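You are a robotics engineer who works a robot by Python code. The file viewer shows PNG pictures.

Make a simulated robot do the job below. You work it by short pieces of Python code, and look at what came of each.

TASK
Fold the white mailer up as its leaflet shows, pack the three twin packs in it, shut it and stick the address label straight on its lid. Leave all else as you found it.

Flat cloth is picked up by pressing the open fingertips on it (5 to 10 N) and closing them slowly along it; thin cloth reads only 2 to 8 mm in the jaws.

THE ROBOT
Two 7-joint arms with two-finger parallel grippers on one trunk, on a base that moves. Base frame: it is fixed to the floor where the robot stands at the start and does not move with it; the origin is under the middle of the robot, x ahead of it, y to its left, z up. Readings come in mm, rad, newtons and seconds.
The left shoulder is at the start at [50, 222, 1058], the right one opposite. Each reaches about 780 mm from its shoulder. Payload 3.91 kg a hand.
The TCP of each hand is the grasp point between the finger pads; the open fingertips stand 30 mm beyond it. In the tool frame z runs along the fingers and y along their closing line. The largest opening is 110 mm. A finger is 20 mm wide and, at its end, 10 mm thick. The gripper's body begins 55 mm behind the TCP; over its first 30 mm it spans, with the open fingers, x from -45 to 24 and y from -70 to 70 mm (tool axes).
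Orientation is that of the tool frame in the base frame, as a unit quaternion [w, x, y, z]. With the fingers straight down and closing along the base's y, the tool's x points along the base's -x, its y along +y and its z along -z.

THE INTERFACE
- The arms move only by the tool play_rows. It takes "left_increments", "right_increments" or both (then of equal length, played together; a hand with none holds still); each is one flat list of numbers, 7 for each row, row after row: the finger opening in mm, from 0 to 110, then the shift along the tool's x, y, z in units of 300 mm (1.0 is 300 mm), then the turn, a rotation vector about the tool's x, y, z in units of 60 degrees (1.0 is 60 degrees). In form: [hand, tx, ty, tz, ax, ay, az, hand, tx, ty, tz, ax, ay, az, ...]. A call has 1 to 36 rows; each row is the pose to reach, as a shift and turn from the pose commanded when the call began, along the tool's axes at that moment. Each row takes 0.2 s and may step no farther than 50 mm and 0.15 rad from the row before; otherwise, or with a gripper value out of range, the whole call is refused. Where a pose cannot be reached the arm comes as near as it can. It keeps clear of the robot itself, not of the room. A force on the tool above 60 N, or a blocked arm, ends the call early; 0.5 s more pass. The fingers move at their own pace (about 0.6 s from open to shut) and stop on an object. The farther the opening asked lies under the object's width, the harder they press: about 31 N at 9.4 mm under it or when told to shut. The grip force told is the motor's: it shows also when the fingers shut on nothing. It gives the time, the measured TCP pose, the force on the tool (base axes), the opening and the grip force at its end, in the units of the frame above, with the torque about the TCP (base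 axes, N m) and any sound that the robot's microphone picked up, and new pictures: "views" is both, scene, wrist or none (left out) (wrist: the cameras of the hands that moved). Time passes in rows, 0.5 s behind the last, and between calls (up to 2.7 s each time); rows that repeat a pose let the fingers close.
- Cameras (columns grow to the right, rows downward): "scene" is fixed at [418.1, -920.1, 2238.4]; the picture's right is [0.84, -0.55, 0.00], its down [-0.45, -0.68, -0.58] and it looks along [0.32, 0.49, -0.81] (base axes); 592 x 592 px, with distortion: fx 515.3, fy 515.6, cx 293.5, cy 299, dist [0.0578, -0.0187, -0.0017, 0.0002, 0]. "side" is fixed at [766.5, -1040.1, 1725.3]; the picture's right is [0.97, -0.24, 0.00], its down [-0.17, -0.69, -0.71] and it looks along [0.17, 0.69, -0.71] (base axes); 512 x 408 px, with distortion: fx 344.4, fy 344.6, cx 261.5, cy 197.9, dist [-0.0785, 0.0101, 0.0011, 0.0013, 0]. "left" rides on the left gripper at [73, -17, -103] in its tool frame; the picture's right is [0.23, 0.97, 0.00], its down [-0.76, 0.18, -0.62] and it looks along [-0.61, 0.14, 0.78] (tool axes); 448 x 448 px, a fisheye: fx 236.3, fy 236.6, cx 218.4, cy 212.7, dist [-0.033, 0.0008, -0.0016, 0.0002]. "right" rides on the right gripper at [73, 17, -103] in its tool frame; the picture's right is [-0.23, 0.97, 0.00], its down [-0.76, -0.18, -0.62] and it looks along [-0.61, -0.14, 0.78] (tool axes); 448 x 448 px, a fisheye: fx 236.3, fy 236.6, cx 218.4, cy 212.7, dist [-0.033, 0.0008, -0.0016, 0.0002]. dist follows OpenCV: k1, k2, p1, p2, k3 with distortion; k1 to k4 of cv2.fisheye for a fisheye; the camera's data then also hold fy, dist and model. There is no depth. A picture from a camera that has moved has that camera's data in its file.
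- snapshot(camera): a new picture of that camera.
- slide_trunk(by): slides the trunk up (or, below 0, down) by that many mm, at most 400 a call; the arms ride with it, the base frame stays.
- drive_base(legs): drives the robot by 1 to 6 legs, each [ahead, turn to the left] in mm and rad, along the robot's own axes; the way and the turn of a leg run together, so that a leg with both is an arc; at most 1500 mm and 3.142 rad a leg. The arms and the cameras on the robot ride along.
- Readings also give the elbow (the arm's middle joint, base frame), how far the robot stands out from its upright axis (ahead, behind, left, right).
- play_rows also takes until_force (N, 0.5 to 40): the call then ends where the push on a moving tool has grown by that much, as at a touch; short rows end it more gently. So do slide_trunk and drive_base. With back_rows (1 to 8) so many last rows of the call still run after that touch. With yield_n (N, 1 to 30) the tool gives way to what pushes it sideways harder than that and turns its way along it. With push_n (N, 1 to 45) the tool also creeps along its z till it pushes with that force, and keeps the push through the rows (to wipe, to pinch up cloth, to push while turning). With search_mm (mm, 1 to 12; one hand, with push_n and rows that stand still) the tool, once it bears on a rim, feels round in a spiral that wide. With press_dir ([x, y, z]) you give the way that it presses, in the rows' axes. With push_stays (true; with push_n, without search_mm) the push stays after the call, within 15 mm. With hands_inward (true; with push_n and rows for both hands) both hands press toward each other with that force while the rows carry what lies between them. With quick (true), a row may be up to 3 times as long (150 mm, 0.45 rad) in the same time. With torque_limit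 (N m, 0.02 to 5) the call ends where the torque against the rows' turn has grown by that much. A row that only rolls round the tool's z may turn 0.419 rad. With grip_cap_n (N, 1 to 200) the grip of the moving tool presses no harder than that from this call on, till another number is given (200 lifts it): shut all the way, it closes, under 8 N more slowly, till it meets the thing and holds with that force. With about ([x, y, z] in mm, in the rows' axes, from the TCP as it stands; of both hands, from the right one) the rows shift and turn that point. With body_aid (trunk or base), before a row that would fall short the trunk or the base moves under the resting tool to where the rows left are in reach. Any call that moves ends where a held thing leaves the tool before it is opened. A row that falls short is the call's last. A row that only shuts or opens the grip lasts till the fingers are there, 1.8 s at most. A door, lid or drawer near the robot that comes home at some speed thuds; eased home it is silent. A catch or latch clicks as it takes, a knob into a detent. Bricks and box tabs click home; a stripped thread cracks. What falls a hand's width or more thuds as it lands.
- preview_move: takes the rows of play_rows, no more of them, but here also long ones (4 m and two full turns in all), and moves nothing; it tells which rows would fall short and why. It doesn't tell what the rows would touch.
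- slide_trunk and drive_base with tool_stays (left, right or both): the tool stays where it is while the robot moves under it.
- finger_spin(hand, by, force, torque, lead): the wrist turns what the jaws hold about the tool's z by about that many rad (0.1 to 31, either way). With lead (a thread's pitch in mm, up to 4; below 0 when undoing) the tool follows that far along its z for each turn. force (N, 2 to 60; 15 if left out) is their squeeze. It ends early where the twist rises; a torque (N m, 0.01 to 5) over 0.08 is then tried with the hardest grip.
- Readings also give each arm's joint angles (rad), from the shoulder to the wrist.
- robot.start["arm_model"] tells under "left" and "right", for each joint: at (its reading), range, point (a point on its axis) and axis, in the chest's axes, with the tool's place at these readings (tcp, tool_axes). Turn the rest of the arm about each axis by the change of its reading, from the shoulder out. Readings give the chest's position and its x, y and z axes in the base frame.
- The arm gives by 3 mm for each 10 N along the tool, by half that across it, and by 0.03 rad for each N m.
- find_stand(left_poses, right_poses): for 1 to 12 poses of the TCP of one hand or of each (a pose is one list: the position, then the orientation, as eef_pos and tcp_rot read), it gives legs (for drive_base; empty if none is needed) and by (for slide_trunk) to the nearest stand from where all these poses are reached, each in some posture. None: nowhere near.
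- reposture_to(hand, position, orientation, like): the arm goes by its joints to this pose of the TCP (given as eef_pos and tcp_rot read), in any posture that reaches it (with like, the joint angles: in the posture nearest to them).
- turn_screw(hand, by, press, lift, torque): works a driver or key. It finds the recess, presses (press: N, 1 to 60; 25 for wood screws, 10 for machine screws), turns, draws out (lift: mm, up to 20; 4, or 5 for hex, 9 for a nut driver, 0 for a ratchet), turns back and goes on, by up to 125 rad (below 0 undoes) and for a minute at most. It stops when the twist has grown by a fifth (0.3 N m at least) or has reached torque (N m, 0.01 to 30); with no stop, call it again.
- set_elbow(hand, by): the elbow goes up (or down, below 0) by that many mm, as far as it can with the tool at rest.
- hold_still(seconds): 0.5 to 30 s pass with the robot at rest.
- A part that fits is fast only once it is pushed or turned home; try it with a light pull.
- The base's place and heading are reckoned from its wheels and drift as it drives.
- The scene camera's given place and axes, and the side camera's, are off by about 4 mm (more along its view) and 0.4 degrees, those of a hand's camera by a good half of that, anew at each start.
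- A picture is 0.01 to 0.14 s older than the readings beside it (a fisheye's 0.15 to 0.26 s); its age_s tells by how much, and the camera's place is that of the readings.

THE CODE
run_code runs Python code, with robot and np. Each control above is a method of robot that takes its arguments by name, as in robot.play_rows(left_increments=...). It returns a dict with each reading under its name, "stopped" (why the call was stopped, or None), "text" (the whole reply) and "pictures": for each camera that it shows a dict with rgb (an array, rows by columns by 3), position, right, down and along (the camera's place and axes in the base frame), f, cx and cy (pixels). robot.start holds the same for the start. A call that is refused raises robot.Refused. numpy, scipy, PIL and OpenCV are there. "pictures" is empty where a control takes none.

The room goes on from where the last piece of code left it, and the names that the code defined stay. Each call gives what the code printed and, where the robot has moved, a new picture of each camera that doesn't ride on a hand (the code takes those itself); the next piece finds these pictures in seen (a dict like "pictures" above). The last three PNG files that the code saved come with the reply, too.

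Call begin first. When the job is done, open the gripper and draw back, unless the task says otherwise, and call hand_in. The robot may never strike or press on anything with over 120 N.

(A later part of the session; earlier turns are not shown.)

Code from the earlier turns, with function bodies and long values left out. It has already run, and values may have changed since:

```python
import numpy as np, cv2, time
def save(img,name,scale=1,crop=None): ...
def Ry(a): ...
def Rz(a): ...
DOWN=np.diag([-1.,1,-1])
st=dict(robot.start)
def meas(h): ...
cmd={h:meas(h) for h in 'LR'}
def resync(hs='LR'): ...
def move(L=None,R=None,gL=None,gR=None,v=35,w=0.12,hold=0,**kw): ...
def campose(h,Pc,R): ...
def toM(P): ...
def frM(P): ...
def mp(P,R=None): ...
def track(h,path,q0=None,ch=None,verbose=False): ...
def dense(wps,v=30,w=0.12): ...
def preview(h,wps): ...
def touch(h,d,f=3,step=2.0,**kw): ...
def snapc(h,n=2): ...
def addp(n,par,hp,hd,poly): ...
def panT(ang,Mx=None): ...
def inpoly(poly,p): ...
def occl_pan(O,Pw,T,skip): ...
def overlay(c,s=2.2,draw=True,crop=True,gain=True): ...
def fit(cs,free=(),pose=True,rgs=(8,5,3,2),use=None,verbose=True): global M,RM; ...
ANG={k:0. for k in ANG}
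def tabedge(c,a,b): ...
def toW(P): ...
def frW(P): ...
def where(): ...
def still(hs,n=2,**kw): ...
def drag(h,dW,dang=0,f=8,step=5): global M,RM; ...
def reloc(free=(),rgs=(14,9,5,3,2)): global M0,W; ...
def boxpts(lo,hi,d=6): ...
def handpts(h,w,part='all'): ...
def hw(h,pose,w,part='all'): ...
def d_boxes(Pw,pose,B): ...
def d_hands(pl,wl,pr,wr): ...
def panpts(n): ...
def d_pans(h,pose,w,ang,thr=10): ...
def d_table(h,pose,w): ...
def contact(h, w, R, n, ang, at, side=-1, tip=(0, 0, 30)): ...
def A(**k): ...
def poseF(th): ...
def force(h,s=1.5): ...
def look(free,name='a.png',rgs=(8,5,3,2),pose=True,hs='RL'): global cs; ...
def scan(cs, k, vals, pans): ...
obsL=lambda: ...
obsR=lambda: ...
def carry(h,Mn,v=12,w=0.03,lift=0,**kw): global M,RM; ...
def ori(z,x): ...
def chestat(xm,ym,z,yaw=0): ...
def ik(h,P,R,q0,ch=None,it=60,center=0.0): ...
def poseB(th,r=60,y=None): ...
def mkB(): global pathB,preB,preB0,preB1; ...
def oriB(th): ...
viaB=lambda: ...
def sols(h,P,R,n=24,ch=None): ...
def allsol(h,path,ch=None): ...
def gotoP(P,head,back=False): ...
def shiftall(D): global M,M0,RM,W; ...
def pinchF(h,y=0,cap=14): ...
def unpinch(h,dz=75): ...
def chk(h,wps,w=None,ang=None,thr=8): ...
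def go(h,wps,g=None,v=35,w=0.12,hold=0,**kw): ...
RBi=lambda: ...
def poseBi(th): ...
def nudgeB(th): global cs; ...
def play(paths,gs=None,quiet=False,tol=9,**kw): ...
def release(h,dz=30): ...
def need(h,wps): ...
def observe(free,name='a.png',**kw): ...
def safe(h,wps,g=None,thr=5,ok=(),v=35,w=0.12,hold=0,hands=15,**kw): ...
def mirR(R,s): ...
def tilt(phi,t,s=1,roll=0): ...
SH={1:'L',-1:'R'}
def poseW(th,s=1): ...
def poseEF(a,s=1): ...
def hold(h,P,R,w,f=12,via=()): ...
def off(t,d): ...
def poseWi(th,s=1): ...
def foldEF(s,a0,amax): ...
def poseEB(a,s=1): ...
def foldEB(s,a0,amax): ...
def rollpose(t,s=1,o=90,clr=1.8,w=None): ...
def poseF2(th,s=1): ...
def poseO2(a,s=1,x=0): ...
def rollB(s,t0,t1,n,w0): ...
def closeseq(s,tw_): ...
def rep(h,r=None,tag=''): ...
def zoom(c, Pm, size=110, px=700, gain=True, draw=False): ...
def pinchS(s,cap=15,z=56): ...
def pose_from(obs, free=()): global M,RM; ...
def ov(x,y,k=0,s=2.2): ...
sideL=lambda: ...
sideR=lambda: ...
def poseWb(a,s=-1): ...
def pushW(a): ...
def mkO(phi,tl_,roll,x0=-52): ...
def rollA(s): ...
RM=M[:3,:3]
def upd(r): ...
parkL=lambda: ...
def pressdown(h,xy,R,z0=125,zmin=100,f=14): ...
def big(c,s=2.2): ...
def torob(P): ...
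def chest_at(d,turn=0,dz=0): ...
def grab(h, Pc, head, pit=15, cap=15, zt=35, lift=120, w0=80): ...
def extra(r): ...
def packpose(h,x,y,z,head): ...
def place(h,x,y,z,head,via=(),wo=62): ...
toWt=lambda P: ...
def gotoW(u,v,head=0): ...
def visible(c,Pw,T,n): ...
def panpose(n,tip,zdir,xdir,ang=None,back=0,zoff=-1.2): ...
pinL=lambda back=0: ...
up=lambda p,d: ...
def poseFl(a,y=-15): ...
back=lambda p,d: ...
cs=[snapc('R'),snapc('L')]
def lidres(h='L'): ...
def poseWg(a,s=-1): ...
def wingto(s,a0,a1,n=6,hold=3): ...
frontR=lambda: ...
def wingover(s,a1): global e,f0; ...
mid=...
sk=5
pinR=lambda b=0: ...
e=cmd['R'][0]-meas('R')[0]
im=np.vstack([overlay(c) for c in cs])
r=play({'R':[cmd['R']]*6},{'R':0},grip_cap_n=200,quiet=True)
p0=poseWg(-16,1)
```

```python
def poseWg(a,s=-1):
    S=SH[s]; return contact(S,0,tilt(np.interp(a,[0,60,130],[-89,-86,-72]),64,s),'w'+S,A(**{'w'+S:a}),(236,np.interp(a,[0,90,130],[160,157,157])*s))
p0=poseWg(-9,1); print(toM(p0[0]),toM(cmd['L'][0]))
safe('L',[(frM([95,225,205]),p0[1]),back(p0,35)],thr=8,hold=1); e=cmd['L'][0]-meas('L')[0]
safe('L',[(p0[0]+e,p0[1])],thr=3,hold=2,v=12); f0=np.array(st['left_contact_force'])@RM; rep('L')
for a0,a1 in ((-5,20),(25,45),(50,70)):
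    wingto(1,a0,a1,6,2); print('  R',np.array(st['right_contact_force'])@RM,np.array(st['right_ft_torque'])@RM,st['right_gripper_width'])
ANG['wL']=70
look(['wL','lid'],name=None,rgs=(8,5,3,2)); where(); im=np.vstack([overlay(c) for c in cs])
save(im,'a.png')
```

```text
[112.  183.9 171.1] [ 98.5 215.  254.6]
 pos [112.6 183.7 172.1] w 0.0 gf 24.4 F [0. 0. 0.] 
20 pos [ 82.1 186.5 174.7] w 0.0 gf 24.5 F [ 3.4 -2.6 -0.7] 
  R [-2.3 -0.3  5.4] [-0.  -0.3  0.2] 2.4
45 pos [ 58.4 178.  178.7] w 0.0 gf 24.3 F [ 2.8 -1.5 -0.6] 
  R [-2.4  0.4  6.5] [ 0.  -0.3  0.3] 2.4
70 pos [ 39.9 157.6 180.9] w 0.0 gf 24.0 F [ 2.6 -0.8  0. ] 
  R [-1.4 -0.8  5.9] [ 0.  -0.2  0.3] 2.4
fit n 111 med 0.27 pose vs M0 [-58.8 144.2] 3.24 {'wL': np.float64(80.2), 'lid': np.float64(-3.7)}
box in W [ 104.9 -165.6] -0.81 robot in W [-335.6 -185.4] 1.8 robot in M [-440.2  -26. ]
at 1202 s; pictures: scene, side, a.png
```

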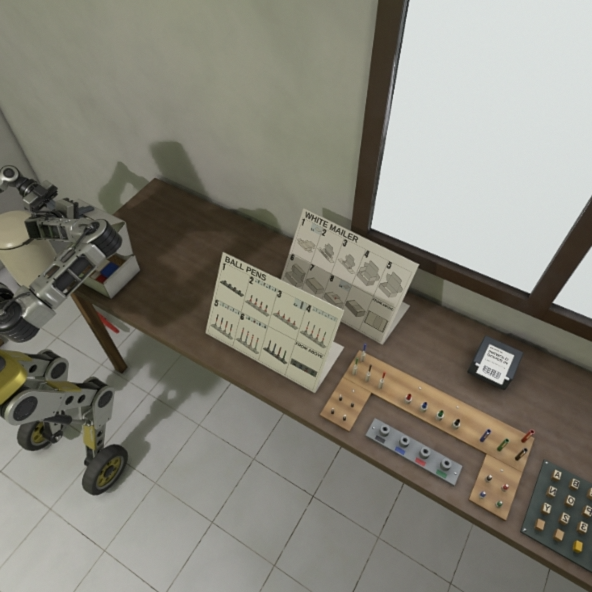

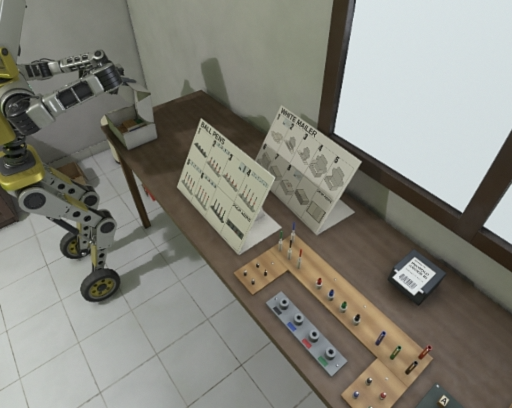

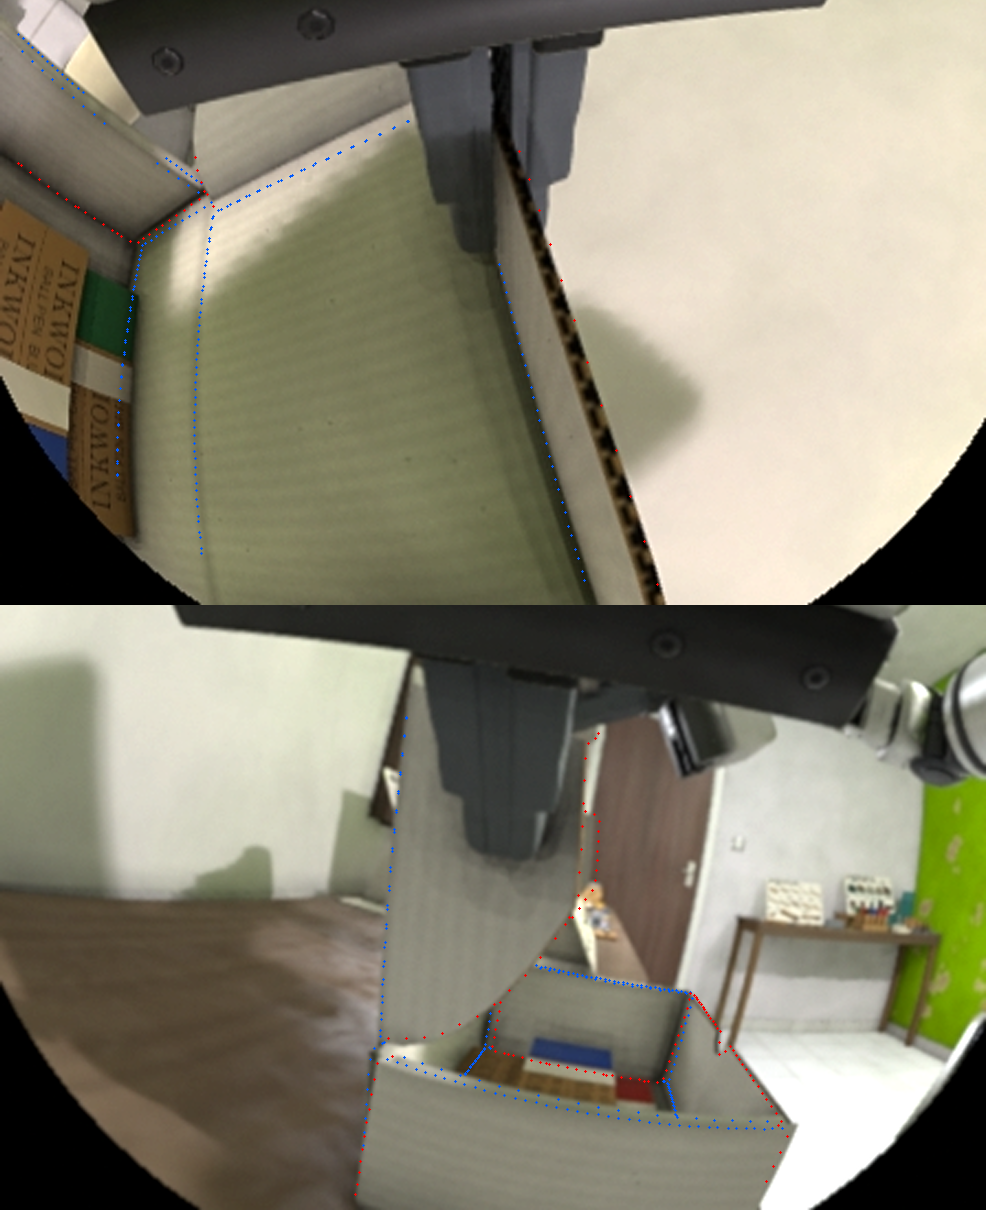

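```python
ANG.update(lid=-3.2,wL=70)
for a0,a1 in ((74,100),(104,120),(123,135)):
    wingto(1,a0,a1,6,3); print('  R',np.array(st['right_contact_force'])@RM,np.array(st['right_ft_torque'])@RM,st['right_gripper_width'])
ANG['wL']=135
look(['wL'],name=None,rgs=(6,4,3,2)); im=np.vstack([overlay(c) for c in cs])
wingto(1,130,72,10,0); resync('L'); ANG['wL']=90
safe('L',[back(cmd['L'],40)],thr=3)
frontL=lambda: campose('L',frM([-150,125,170]),RM@Rz(10)@Ry(-40)@DOWN)
chk('L',[(frM([-50,190,180]),tilt(-40,45,1)),frontL()]); print(preview('L',[(frM([-50,190,180]),tilt(-40,45,1)),frontL()]))
save(im,'a.png')
```

```text
100 pos [ 32.5 127.4 181.9] w 0.0 gf 24.0 F [ 1.4  1.1 -0.1] 
  R [-0.2 -0.6  5.8] [ 0.  -0.2  0.3] 2.4
120 pos [ 34.5 110.9 181.1] w 0.0 gf 24.5 F [0.3 0.8 0.1] 
  R [-0.4 -0.7  5.2] [-0.  -0.3  0.3] 2.4
135 pos [ 38.2  98.8 181.1] w 0.0 gf 24.7 F [0.3 1.4 0.5] 
  R [-0.  -2.   4.5] [-0.  -0.2  0.1] 2.4
fit n 128 med 0.33 pose vs M0 [-56.2 146.2] 3.76 {'wL': np.float64(135.8)}
72 pos [ 39.5 155.4 181.8] w 0.0 gf 23.8 F [-0.1 -1.4 -0.9] 
chk L {} table 111 hands 59 ik [0.0, 0.0, 0.09]
every row is in reach
at 1210 s; pictures: scene, side, a.png
```

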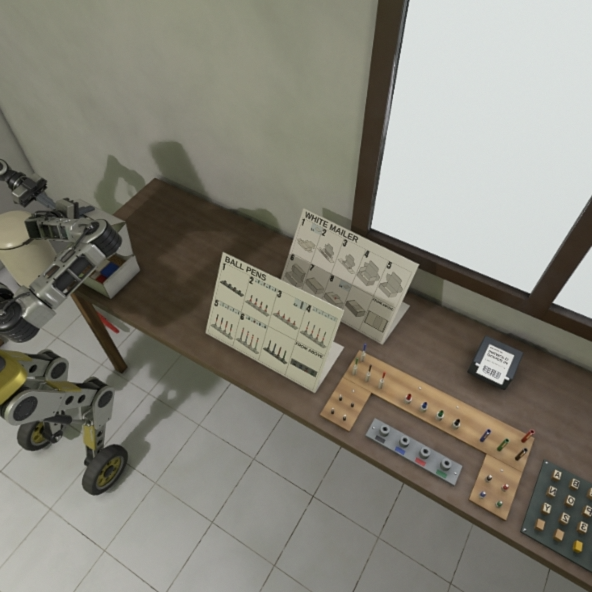

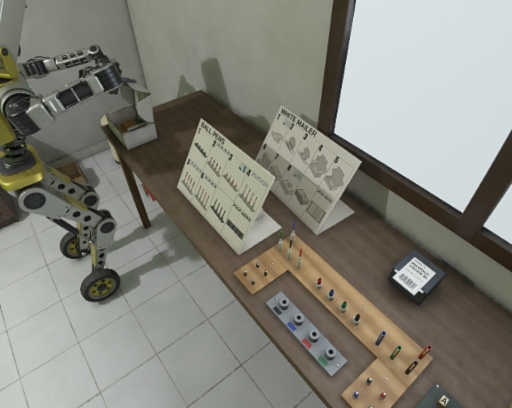

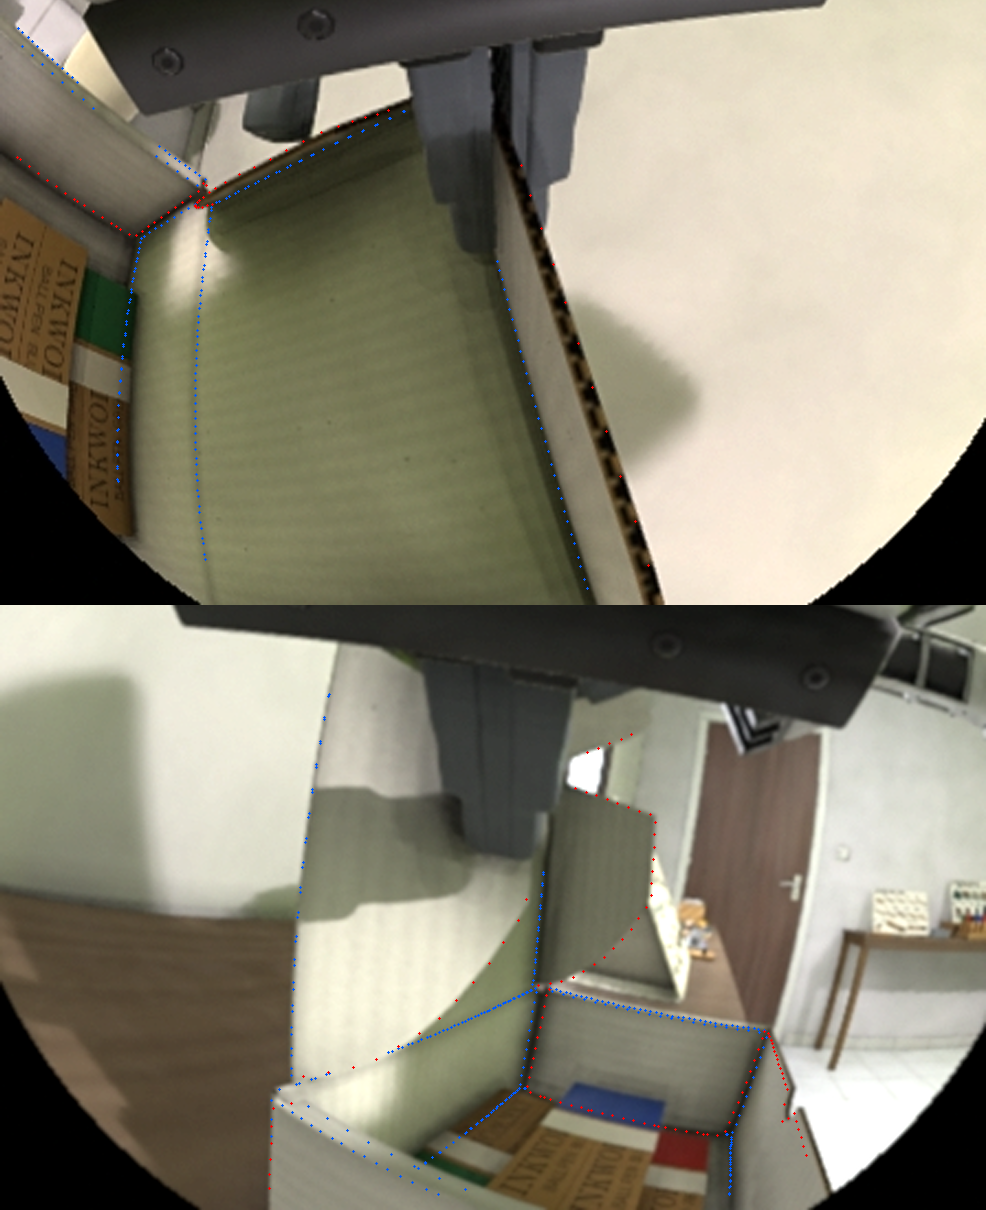

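```python
frontL=lambda: campose('L',frM([-140,112,160]),RM@Rz(10)@Ry(-38)@DOWN)
safe('L',[(frM([-50,190,180]),tilt(-40,45,1)),frontL()],thr=12,hold=1,hands=30); print(d_pans('L',cmd['L'],80,ANG,30),d_hands(cmd['L'],80,cmd['R'],3))
safe('L',[cmd['L']],g=80,thr=5,hold=3)
look(['wL'],name=None,rgs=(6,4,3,2)); save(np.vstack([overlay(c) for c in cs]),'a.png')
c=snapc('L',6); print(toM(c['position']))
save(np.hstack([zoom(c,[70,107,85],70,700),zoom(c,[50,107,130],200,700)]),'b.png')
```

```text
{'eFL': 29.2, 'oL': 16.6, 'sL': 16.3, 'iL': 16.3, 'wL': 23.2} 51.18998832604655
fit n 61 med 0.13 pose vs M0 [-55.6 146. ] 4.87 {'wL': np.float64(100.0)}
[-140.2  116.9  161.5]
at 1216 s; pictures: scene, side, a.png, b.png
```

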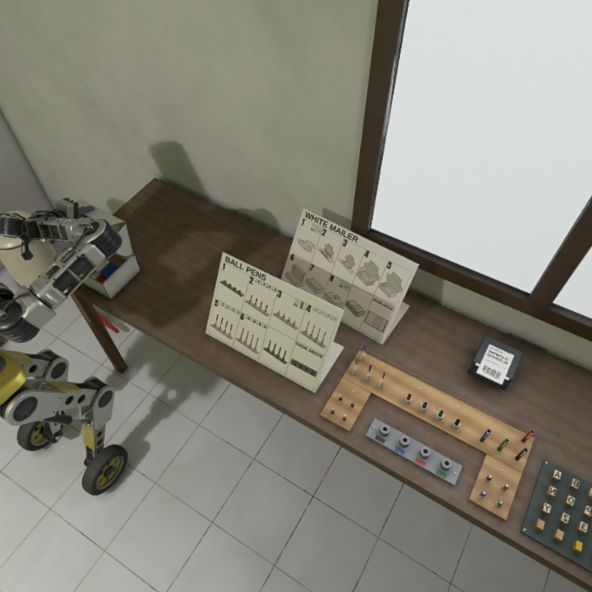

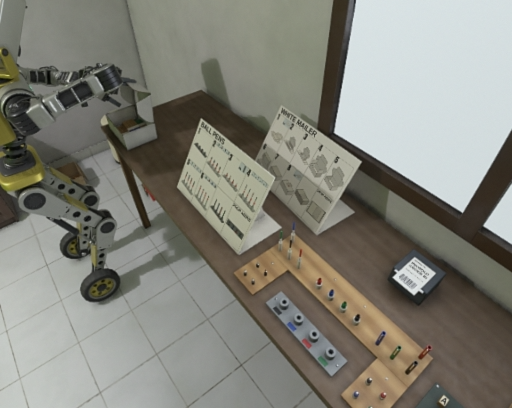

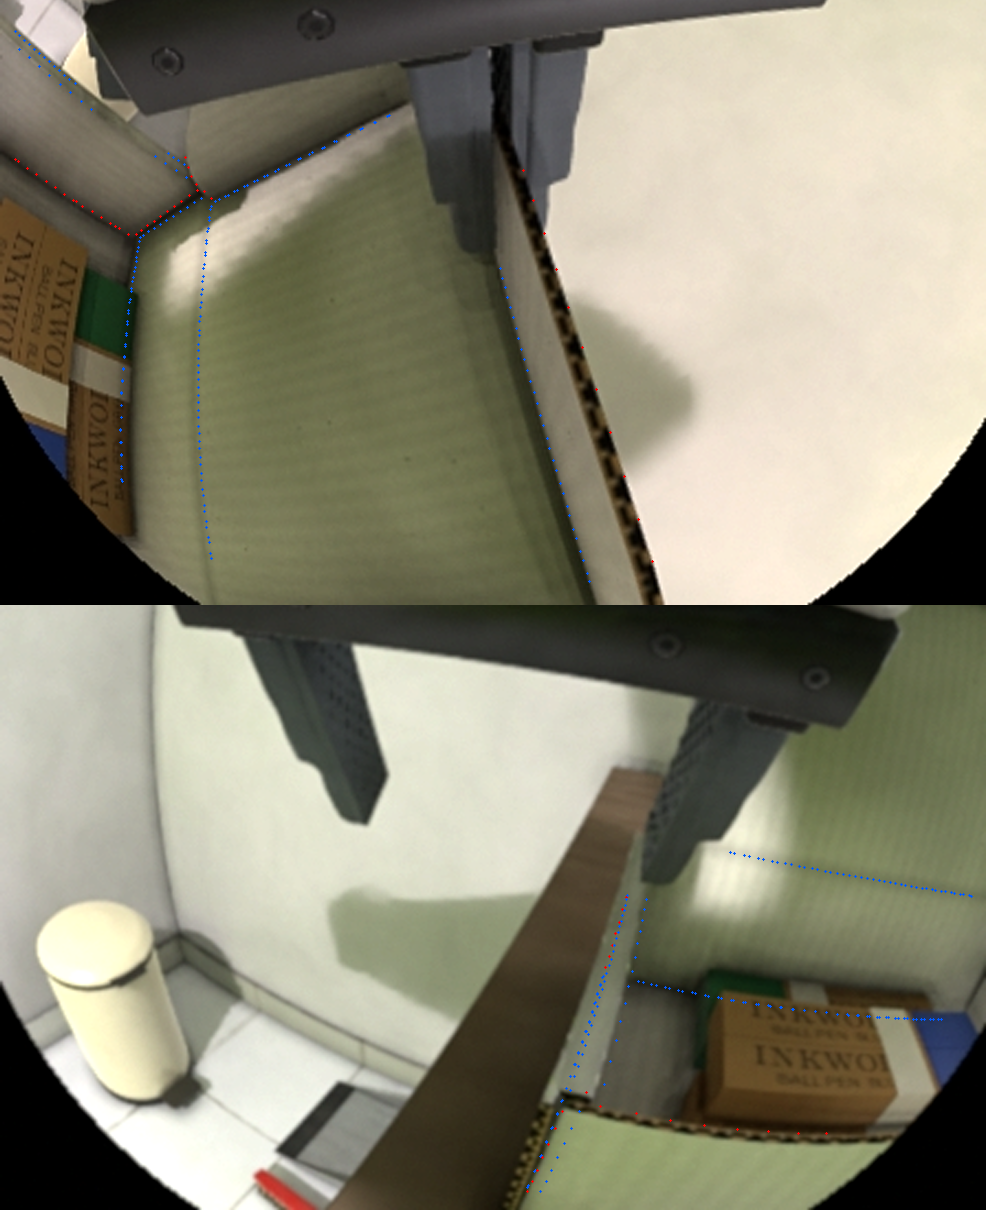

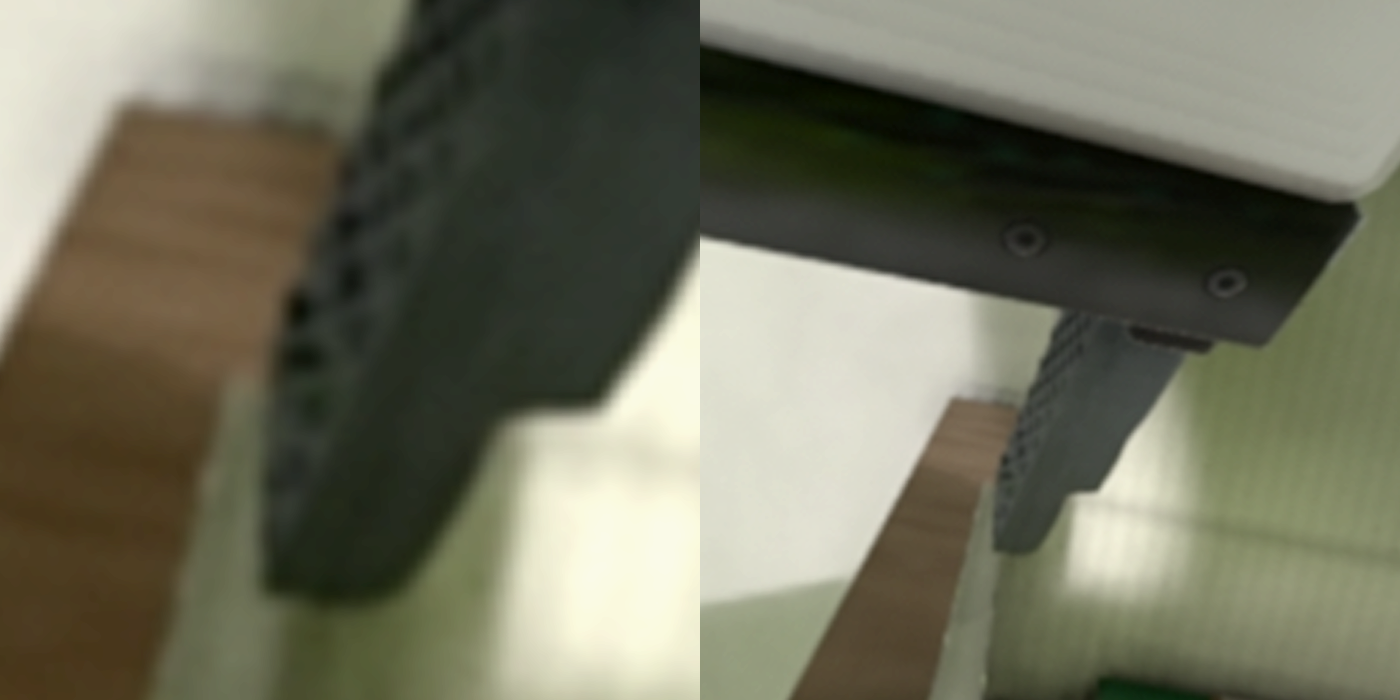

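```python
safe('L',[cmd['L']],g=0,thr=5,hold=4)
c=snapc('L',6); print(toM(c['position']))
save(np.hstack([zoom(c,[70,107,85],70,700),zoom(c,[50,107,130],200,700)]),'b.png')
```

```text
[-140.   117.1  161. ]
at 1217 s; pictures: scene, side, b.png
```

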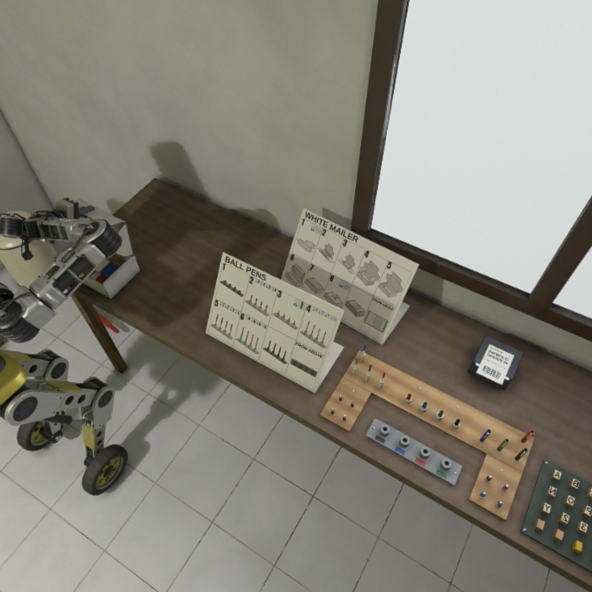

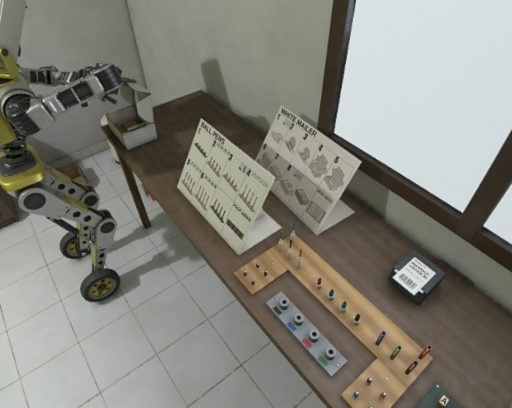

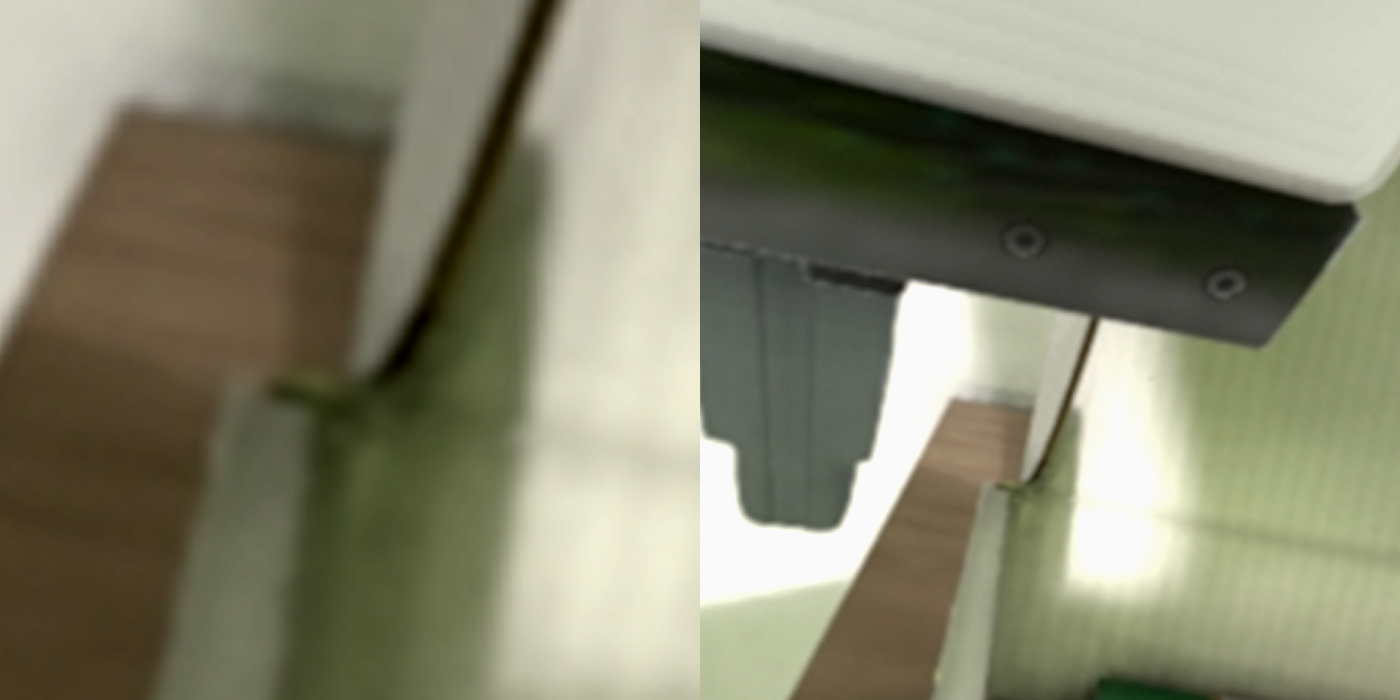

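```python
ANG['wL']=94
safe('L',[(frM([-50,200,180]),tilt(-40,45,1))],thr=12,hold=1)
move(R=(cmd['R'][0]+[0,0,2.5],None),hold=1,quiet=True); play({'R':[cmd['R']]*4},{'R':36},quiet=True); resync('R')
safe('R',[back(cmd['R'],75)],thr=3,hold=1,v=15)
mid=(frM([-35,-30,235]),RM@Rz(30)@Ry(-35)@DOWN@Rz(-30))
frontC=lambda: campose('R',frM([-175,-20,215]),RM@Rz(5)@Ry(-32)@DOWN)
safe('R',[mid,frontC()],thr=12,hold=1); safe('R',[cmd['R']],g=110,thr=8,hold=3)
fL=campose('L',frM([-130,300,260]),RM@Rz(-55)@Ry(-48)@DOWN); safe('L',[fL],g=110,thr=12,hold=3)
cs1=[snapc('R',4),snapc('L',4)]
fR=campose('R',frM([-130,-300,260]),RM@Rz(55)@Ry(-48)@DOWN); safe('R',[(frM([-60,-150,210]),RM@Rz(40)@Ry(-40)@DOWN),fR],thr=12,hold=3)
cs=cs1+[snapc('R',4)]
fit(cs,['lid','flap','wL','wR','B','F'],rgs=(6,4,3,2)); where()
save(np.vstack([overlay(c) for c in cs]),'a.png')
```

```text
fit n 372 med 0.36 pose vs M0 [-55.5 146.4] 5.41 {'lid': np.float64(-4.7), 'flap': np.float64(68.8), 'wL': np.float64(94.8), 'wR': np.float64(91.3), 'B': np.float64(87.9), 'F': np.float64(87.0)}
box in W [ 108.4 -163.7] 1.36 robot in W [-335.6 -185.4] 1.8 robot in M [-444.5  -11.2]
at 1233 s; pictures: scene, side, a.png
```

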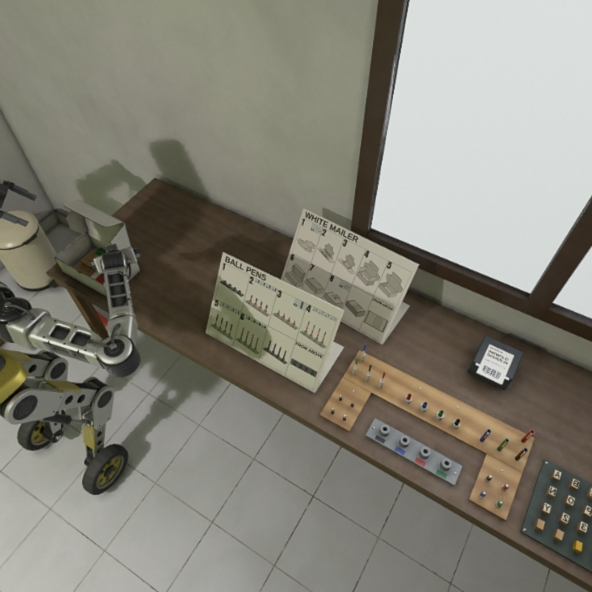

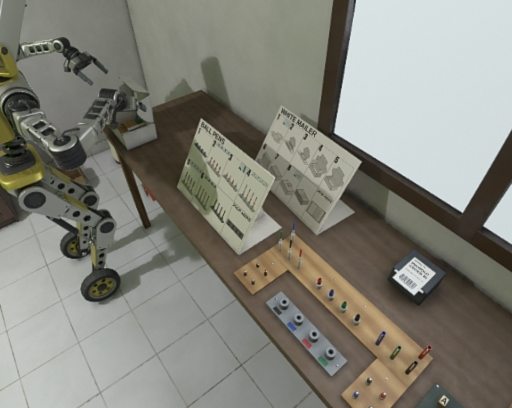

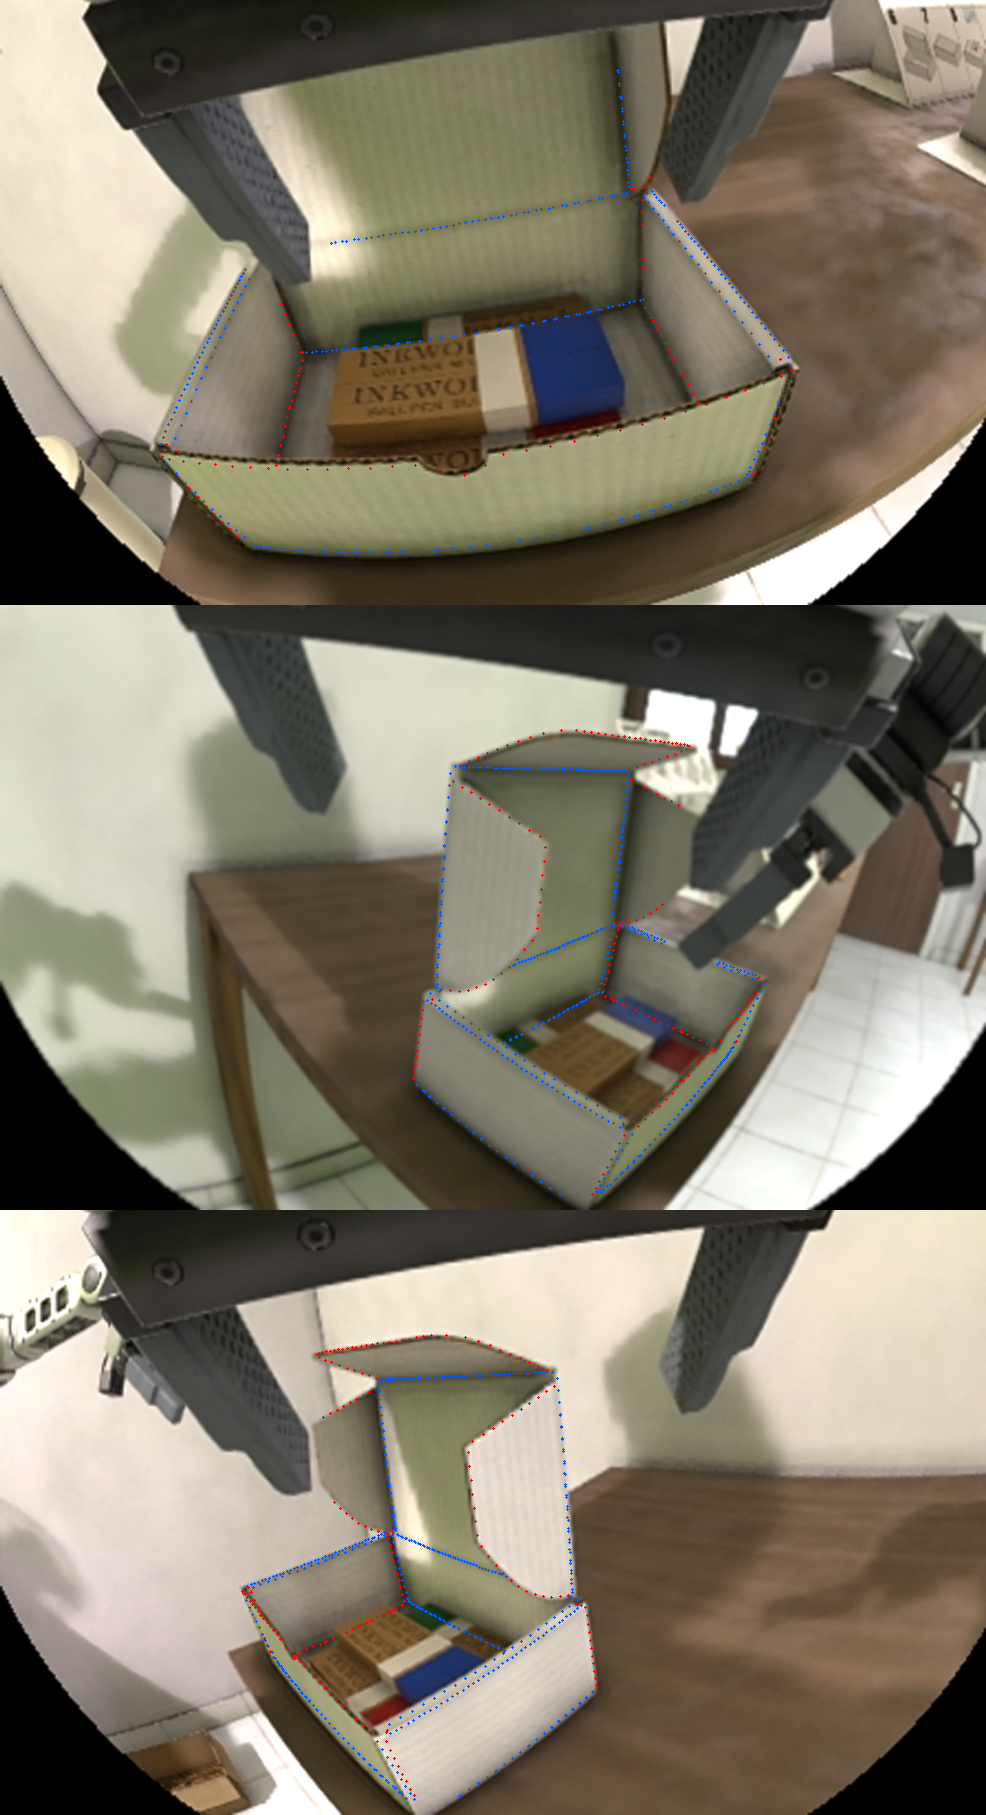

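```python
def lidA(g,fl=None,**k): return A(lid=180-ANG['B']-g,flap=ANG['flap'] if fl is None else fl,**k)
def holdL(t=25,x=-8,dz=0):
    R=Rz(-90)@Ry(-t)@DOWN; edge=np.array([x,116.0,79.5+dz])     # rim's outer edge touches the tip face 1.5 mm inward of its middle
    return mp(edge-R@np.array([-1.5,0,30.]),R)
for g in (97,80,60,40,20,5,0):
    print(g,d_pans('L',holdL(),0,lidA(g),14))
def poseLid(g,y=-15): return contact('R',0,RM@Ry(-np.interp(g,[0,50,97],[10,10,6]))@DOWN,'lid',lidA(g),(np.interp(g,[0,60,97],[272,270,272]),y))
for g in (104,97,80,60,40,15):
    p_=poseLid(g); print(g,toM(p_[0]),d_pans('R',p_,0,lidA(g),12),round(d_hands(holdL(),0,p_,0)))
print(track('R',[poseLid(g) for g in range(104,10,-10)])[0], track('L',[holdL(dz=30),holdL()])[0])
```

```text
97 {'eFL': 10.8, 'oL': 1.8, 'sL': 1.8, 'iL': 4.6}
80 {'eFL': 10.8, 'oL': 1.8, 'sL': 1.8, 'iL': 4.6, 'wL/body': 13.4}
60 {'lid/body': 11.6, 'eFL': 10.8, 'oL': 1.8, 'sL': 1.8, 'iL': 4.6, 'wL': 9.1, 'wL/body': 9.9}
40 {'eFL': 10.8, 'oL': 1.8, 'sL': 1.8, 'iL': 4.6, 'wL': 7.4}
20 {'lid': 11.5, 'eFL': 10.8, 'oL': 1.8, 'sL': 1.8, 'iL': 4.6, 'wL': 5.4}
5 {'lid': 3.7, 'eFL': 10.8, 'oL': 1.8, 'sL': 1.8, 'iL': 4.6, 'wL': 3.7}
0 {'lid': 7.6, 'eFL': 10.8, 'oL': 1.8, 'sL': 1.8, 'iL': 4.6, 'wL': 7.6}
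104 [121.7 -15.  218.8] {'lid': -0.1, 'flap': -0.1} 133
97 [104.3 -15.  224.3] {'lid': -0.1, 'flap': -0.1} 127
80 [ 62.4 -15.  226.3] {'lid': 0.2, 'flap': 1.0} 113
60 [ 20.9 -15.  214.2] {'lid': 0.6, 'flap': 7.2} 103
40 [-15.3 -15.  189.3] {'lid': 0.8, 'flap': 10.6} 94
15 [-44.4 -15.  141.9] {'lid': 0.0, 'flap': 11.5} 76
[0.01, 0.0, 0.43] [0.0, 0.0, 0.64]
at 1233 s; pictures: none, as the robot has not moved
```

```python
move(gL=0,gR=0,hold=3,quiet=True)
safe('L',[(frM([-15,190,190]),holdL()[1]),holdL(dz=35)],thr=10,hold=2); e=cmd['L'][0]-meas('L')[0]
safe('L',[(holdL(dz=7)[0]+e,holdL()[1])],thr=3,hold=2,v=10); print(toM(meas('L')[0]),toM(holdL(dz=7)[0]))
r=touch('L',[0,0,-13],f=2,step=1.0,quiet=True); print('touch',toM(meas('L')[0]),toM(holdL()[0]),bool(r['stopped']))
dn=cmd['L'][1].T@np.array([0,0,-1.])
r=still('L',5,push_n=14,push_stays=True,press_dir=[float(x) for x in dn],quiet=True); print(toM(meas('L')[0]),np.array(st['left_contact_force'])@RM,extra(r))
look(['lid','flap'],name='a.png',rgs=(4,3,2)); where()
```

```text
[ -7.7 130.  112.7] [ -8.  130.  113.1]
touch [ -5.7 131.3 105.6] [ -8.  130.  106.1] True
[ -7.9 130.1 104.7] [-3.1  1.7 14.5] 
fit n 174 med 0.23 pose vs M0 [-56.4 148.5] 5.41 {'lid': np.float64(-5.8), 'flap': np.float64(70.1)}
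box in W [ 107.6 -161.5] 1.36 robot in W [-335.6 -185.4] 1.8 robot in M [-443.7  -13.3]
at 1241 s; pictures: scene, side, a.png
```

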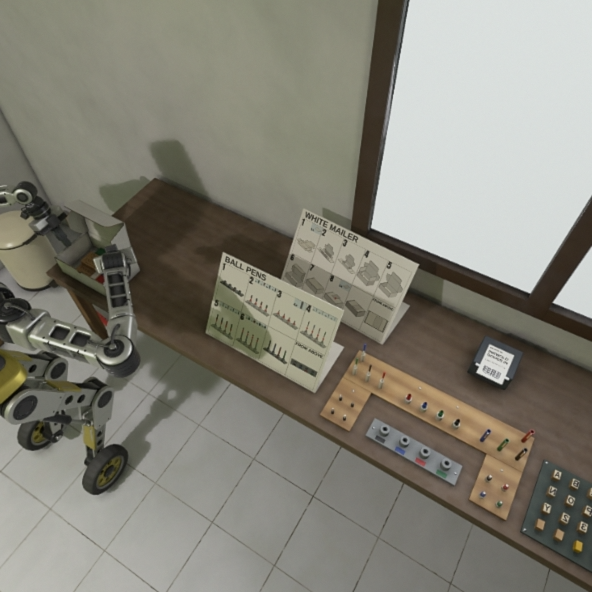

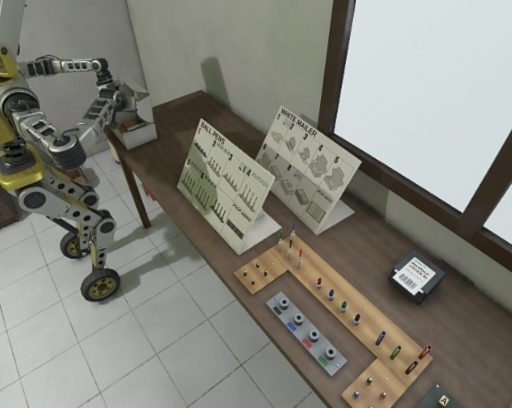

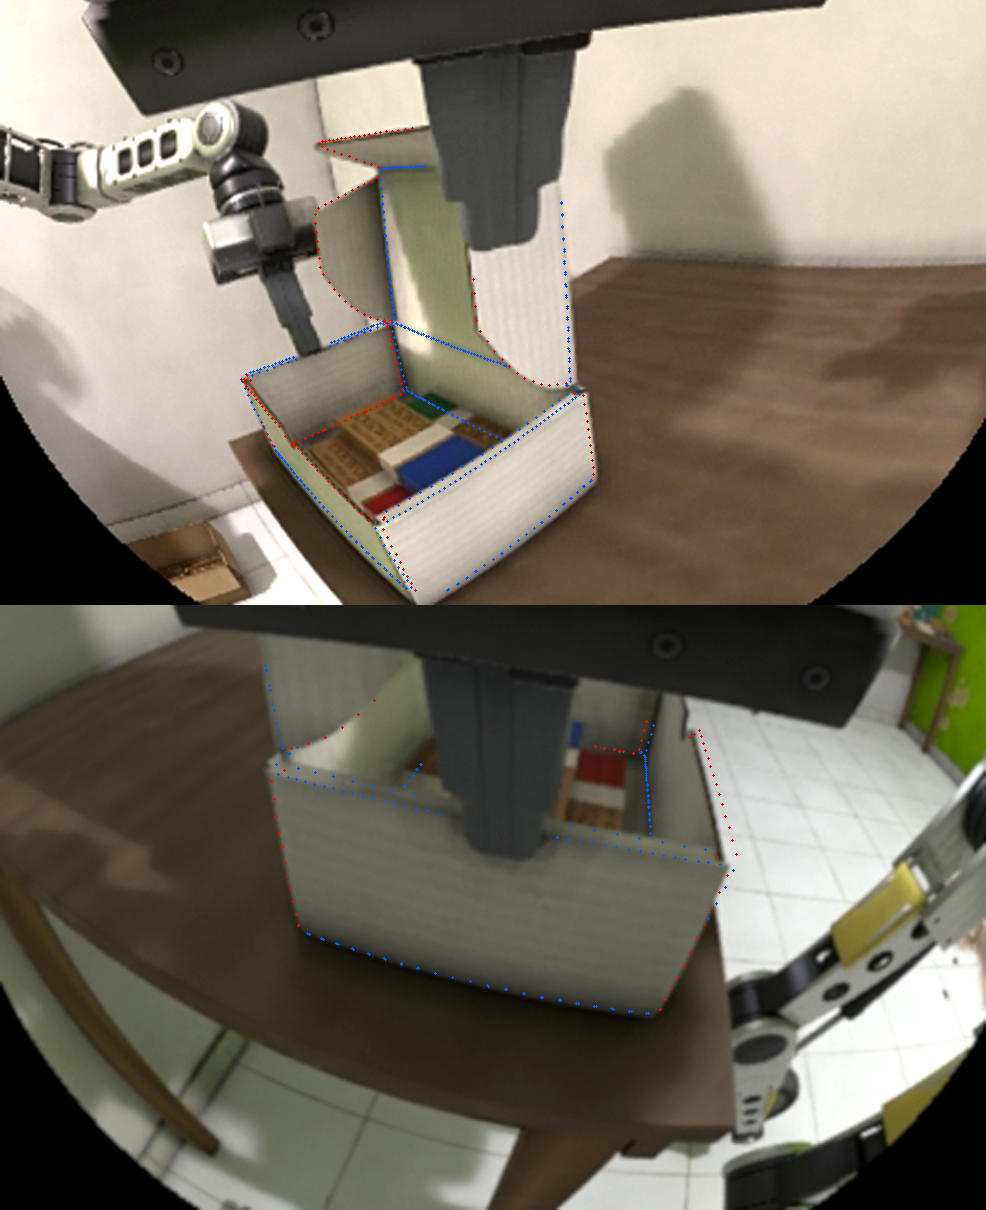

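```python
ANG['F']=89.3
r=still('L',4,push_n=22,push_stays=True,press_dir=[float(x) for x in dn],quiet=True); print(toM(meas('L')[0]),np.array(st['left_contact_force'])@RM,extra(r))
_pl=poseLid; poseLid=lambda g,y=28: _pl(g,y)
for g in (104,80,60,40,15): print(g,round(d_hands(cmd['L'],0,poseLid(g),0)))
p0=poseLid(104)
safe('R',[(frM([-10,-150,310]),RM@Rz(30)@Ry(-25)@DOWN),(frM([60,-10,315]),p0[1]),up(p0,70)],thr=10,hold=1); e=cmd['R'][0]-meas('R')[0]
safe('R',[(p0[0]+e,p0[1])],thr=3,hold=2,v=12); f0=np.array(st['right_contact_force'])@RM; rep('R')
def lidto(g0,g1,n=6,hold=2):
    seq=[poseLid(g) for g in np.linspace(g0,g1,n)]; seq=[(P+e,R) for P,R in seq]; need('R',seq)
    r=play({'R':seq+[seq[-1]]*hold},quiet=True); rep('R',r,str(g1)); print('   L',toM(meas('L')[0]),np.array(st['left_contact_force'])@RM)
    ANG.update(lidA(g1)); return np.linalg.norm(np.array(st['right_contact_force'])@RM-f0)
for g0,g1 in ((101,85),(82,72),(70,60)):
    if lidto(g0,g1)>7: break
cs=[snapc('R'),snapc('L')]; save(np.vstack([overlay(c) for c in cs]),'a.png')
```

```text
[ -7.  128.1 104.6] [-4.6  1.8 21.4] 
104 100
80 80
60 70
40 56
15 37
 pos [123.3  28.2 218.5] w 0.0 gf 24.1 F [0. 0. 0.] 
85 pos [ 77.6  29.  225.9] w 0.0 gf 24.2 F [0.  0.  0.1] 
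   L [ -6.8 128.1 104.5] [-3.9  1.9 21.8]
72 pos [ 48.6  28.1 222.3] w 0.0 gf 24.0 F [ 1.4 -0.   1.1] 
   L [ -6.7 128.2 104.5] [-4.3  1.4 21.3]
60 pos [ 24.4  30.1 212. ] w 0.0 gf 24.3 F [ 0.9 -0.5  0.9] 
   L [ -6.8 128.2 104.5] [-4.3  2.3 24.4]
at 1253 s; pictures: scene, side, a.png
```

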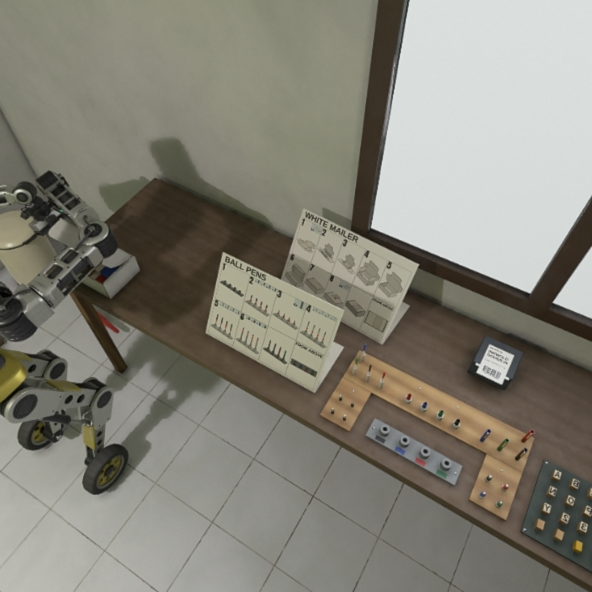

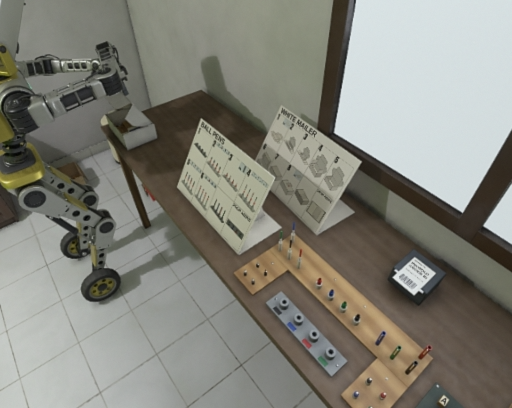

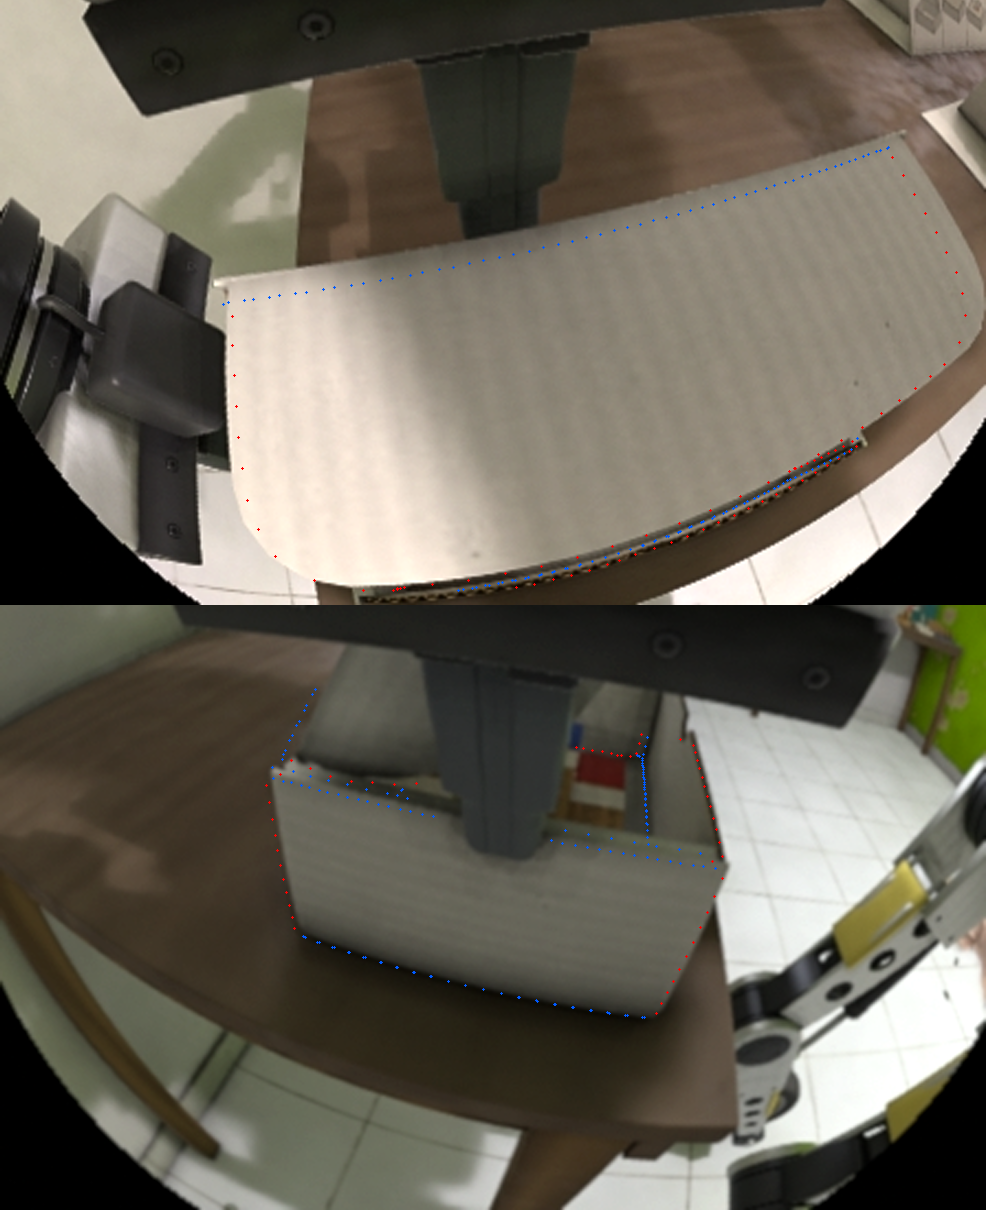

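```python
ANG['B']=92; ANG.update(lidA(63))
fit(cs,['B','lid','flap'],rgs=(6,4,3,2)); where(); print('gamma',180-ANG['B']-ANG['lid'])
im=np.vstack([overlay(c) for c in cs])
ANG['B']=min(ANG['B'],92)
for g0,g1 in ((58,50),(48,40),(38,30),(28,20)):
    if lidto(g0,g1,5)>6: break
cs=[snapc('R'),snapc('L')]; save(np.hstack([im,np.vstack([overlay(c) for c in cs])]),'a.png')
```

```text
fit n 78 med 0.27 pose vs M0 [-56.5 147. ] 6.52 {'B': np.float64(98.1), 'lid': np.float64(15.9), 'flap': np.float64(72.4)}
box in W [ 107.4 -163. ] 2.47 robot in W [-335.6 -185.4] 1.8 robot in M [-443.6   -3.3]
gamma 65.95249077182196
50 pos [ -0.1  29.3 202.8] w 0.0 gf 24.5 F [1.7 0.4 1.8] 
   L [ -3.9 129.8 104.5] [-4.6  2.1 22.7]
40 pos [-17.6  29.6 188.1] w 0.0 gf 24.6 F [1.6 0.2 2. ] 
   L [ -3.9 129.8 104.5] [-4.4  1.8 21.9]
30 pos [-32.1  29.5 170.8] w 0.0 gf 24.3 F [ 0.1 -1.3  2.8] 
   L [ -3.9 129.8 104.5] [-3.1  1.7 23.5]
20 pos [-42.3  29.9 152.1] w 0.0 gf 24.6 F [2.1 0.3 0.3] 
   L [ -3.8 129.7 104.5] [-3.4  2.1 21.2]
at 1259 s; pictures: scene, side, a.png
```

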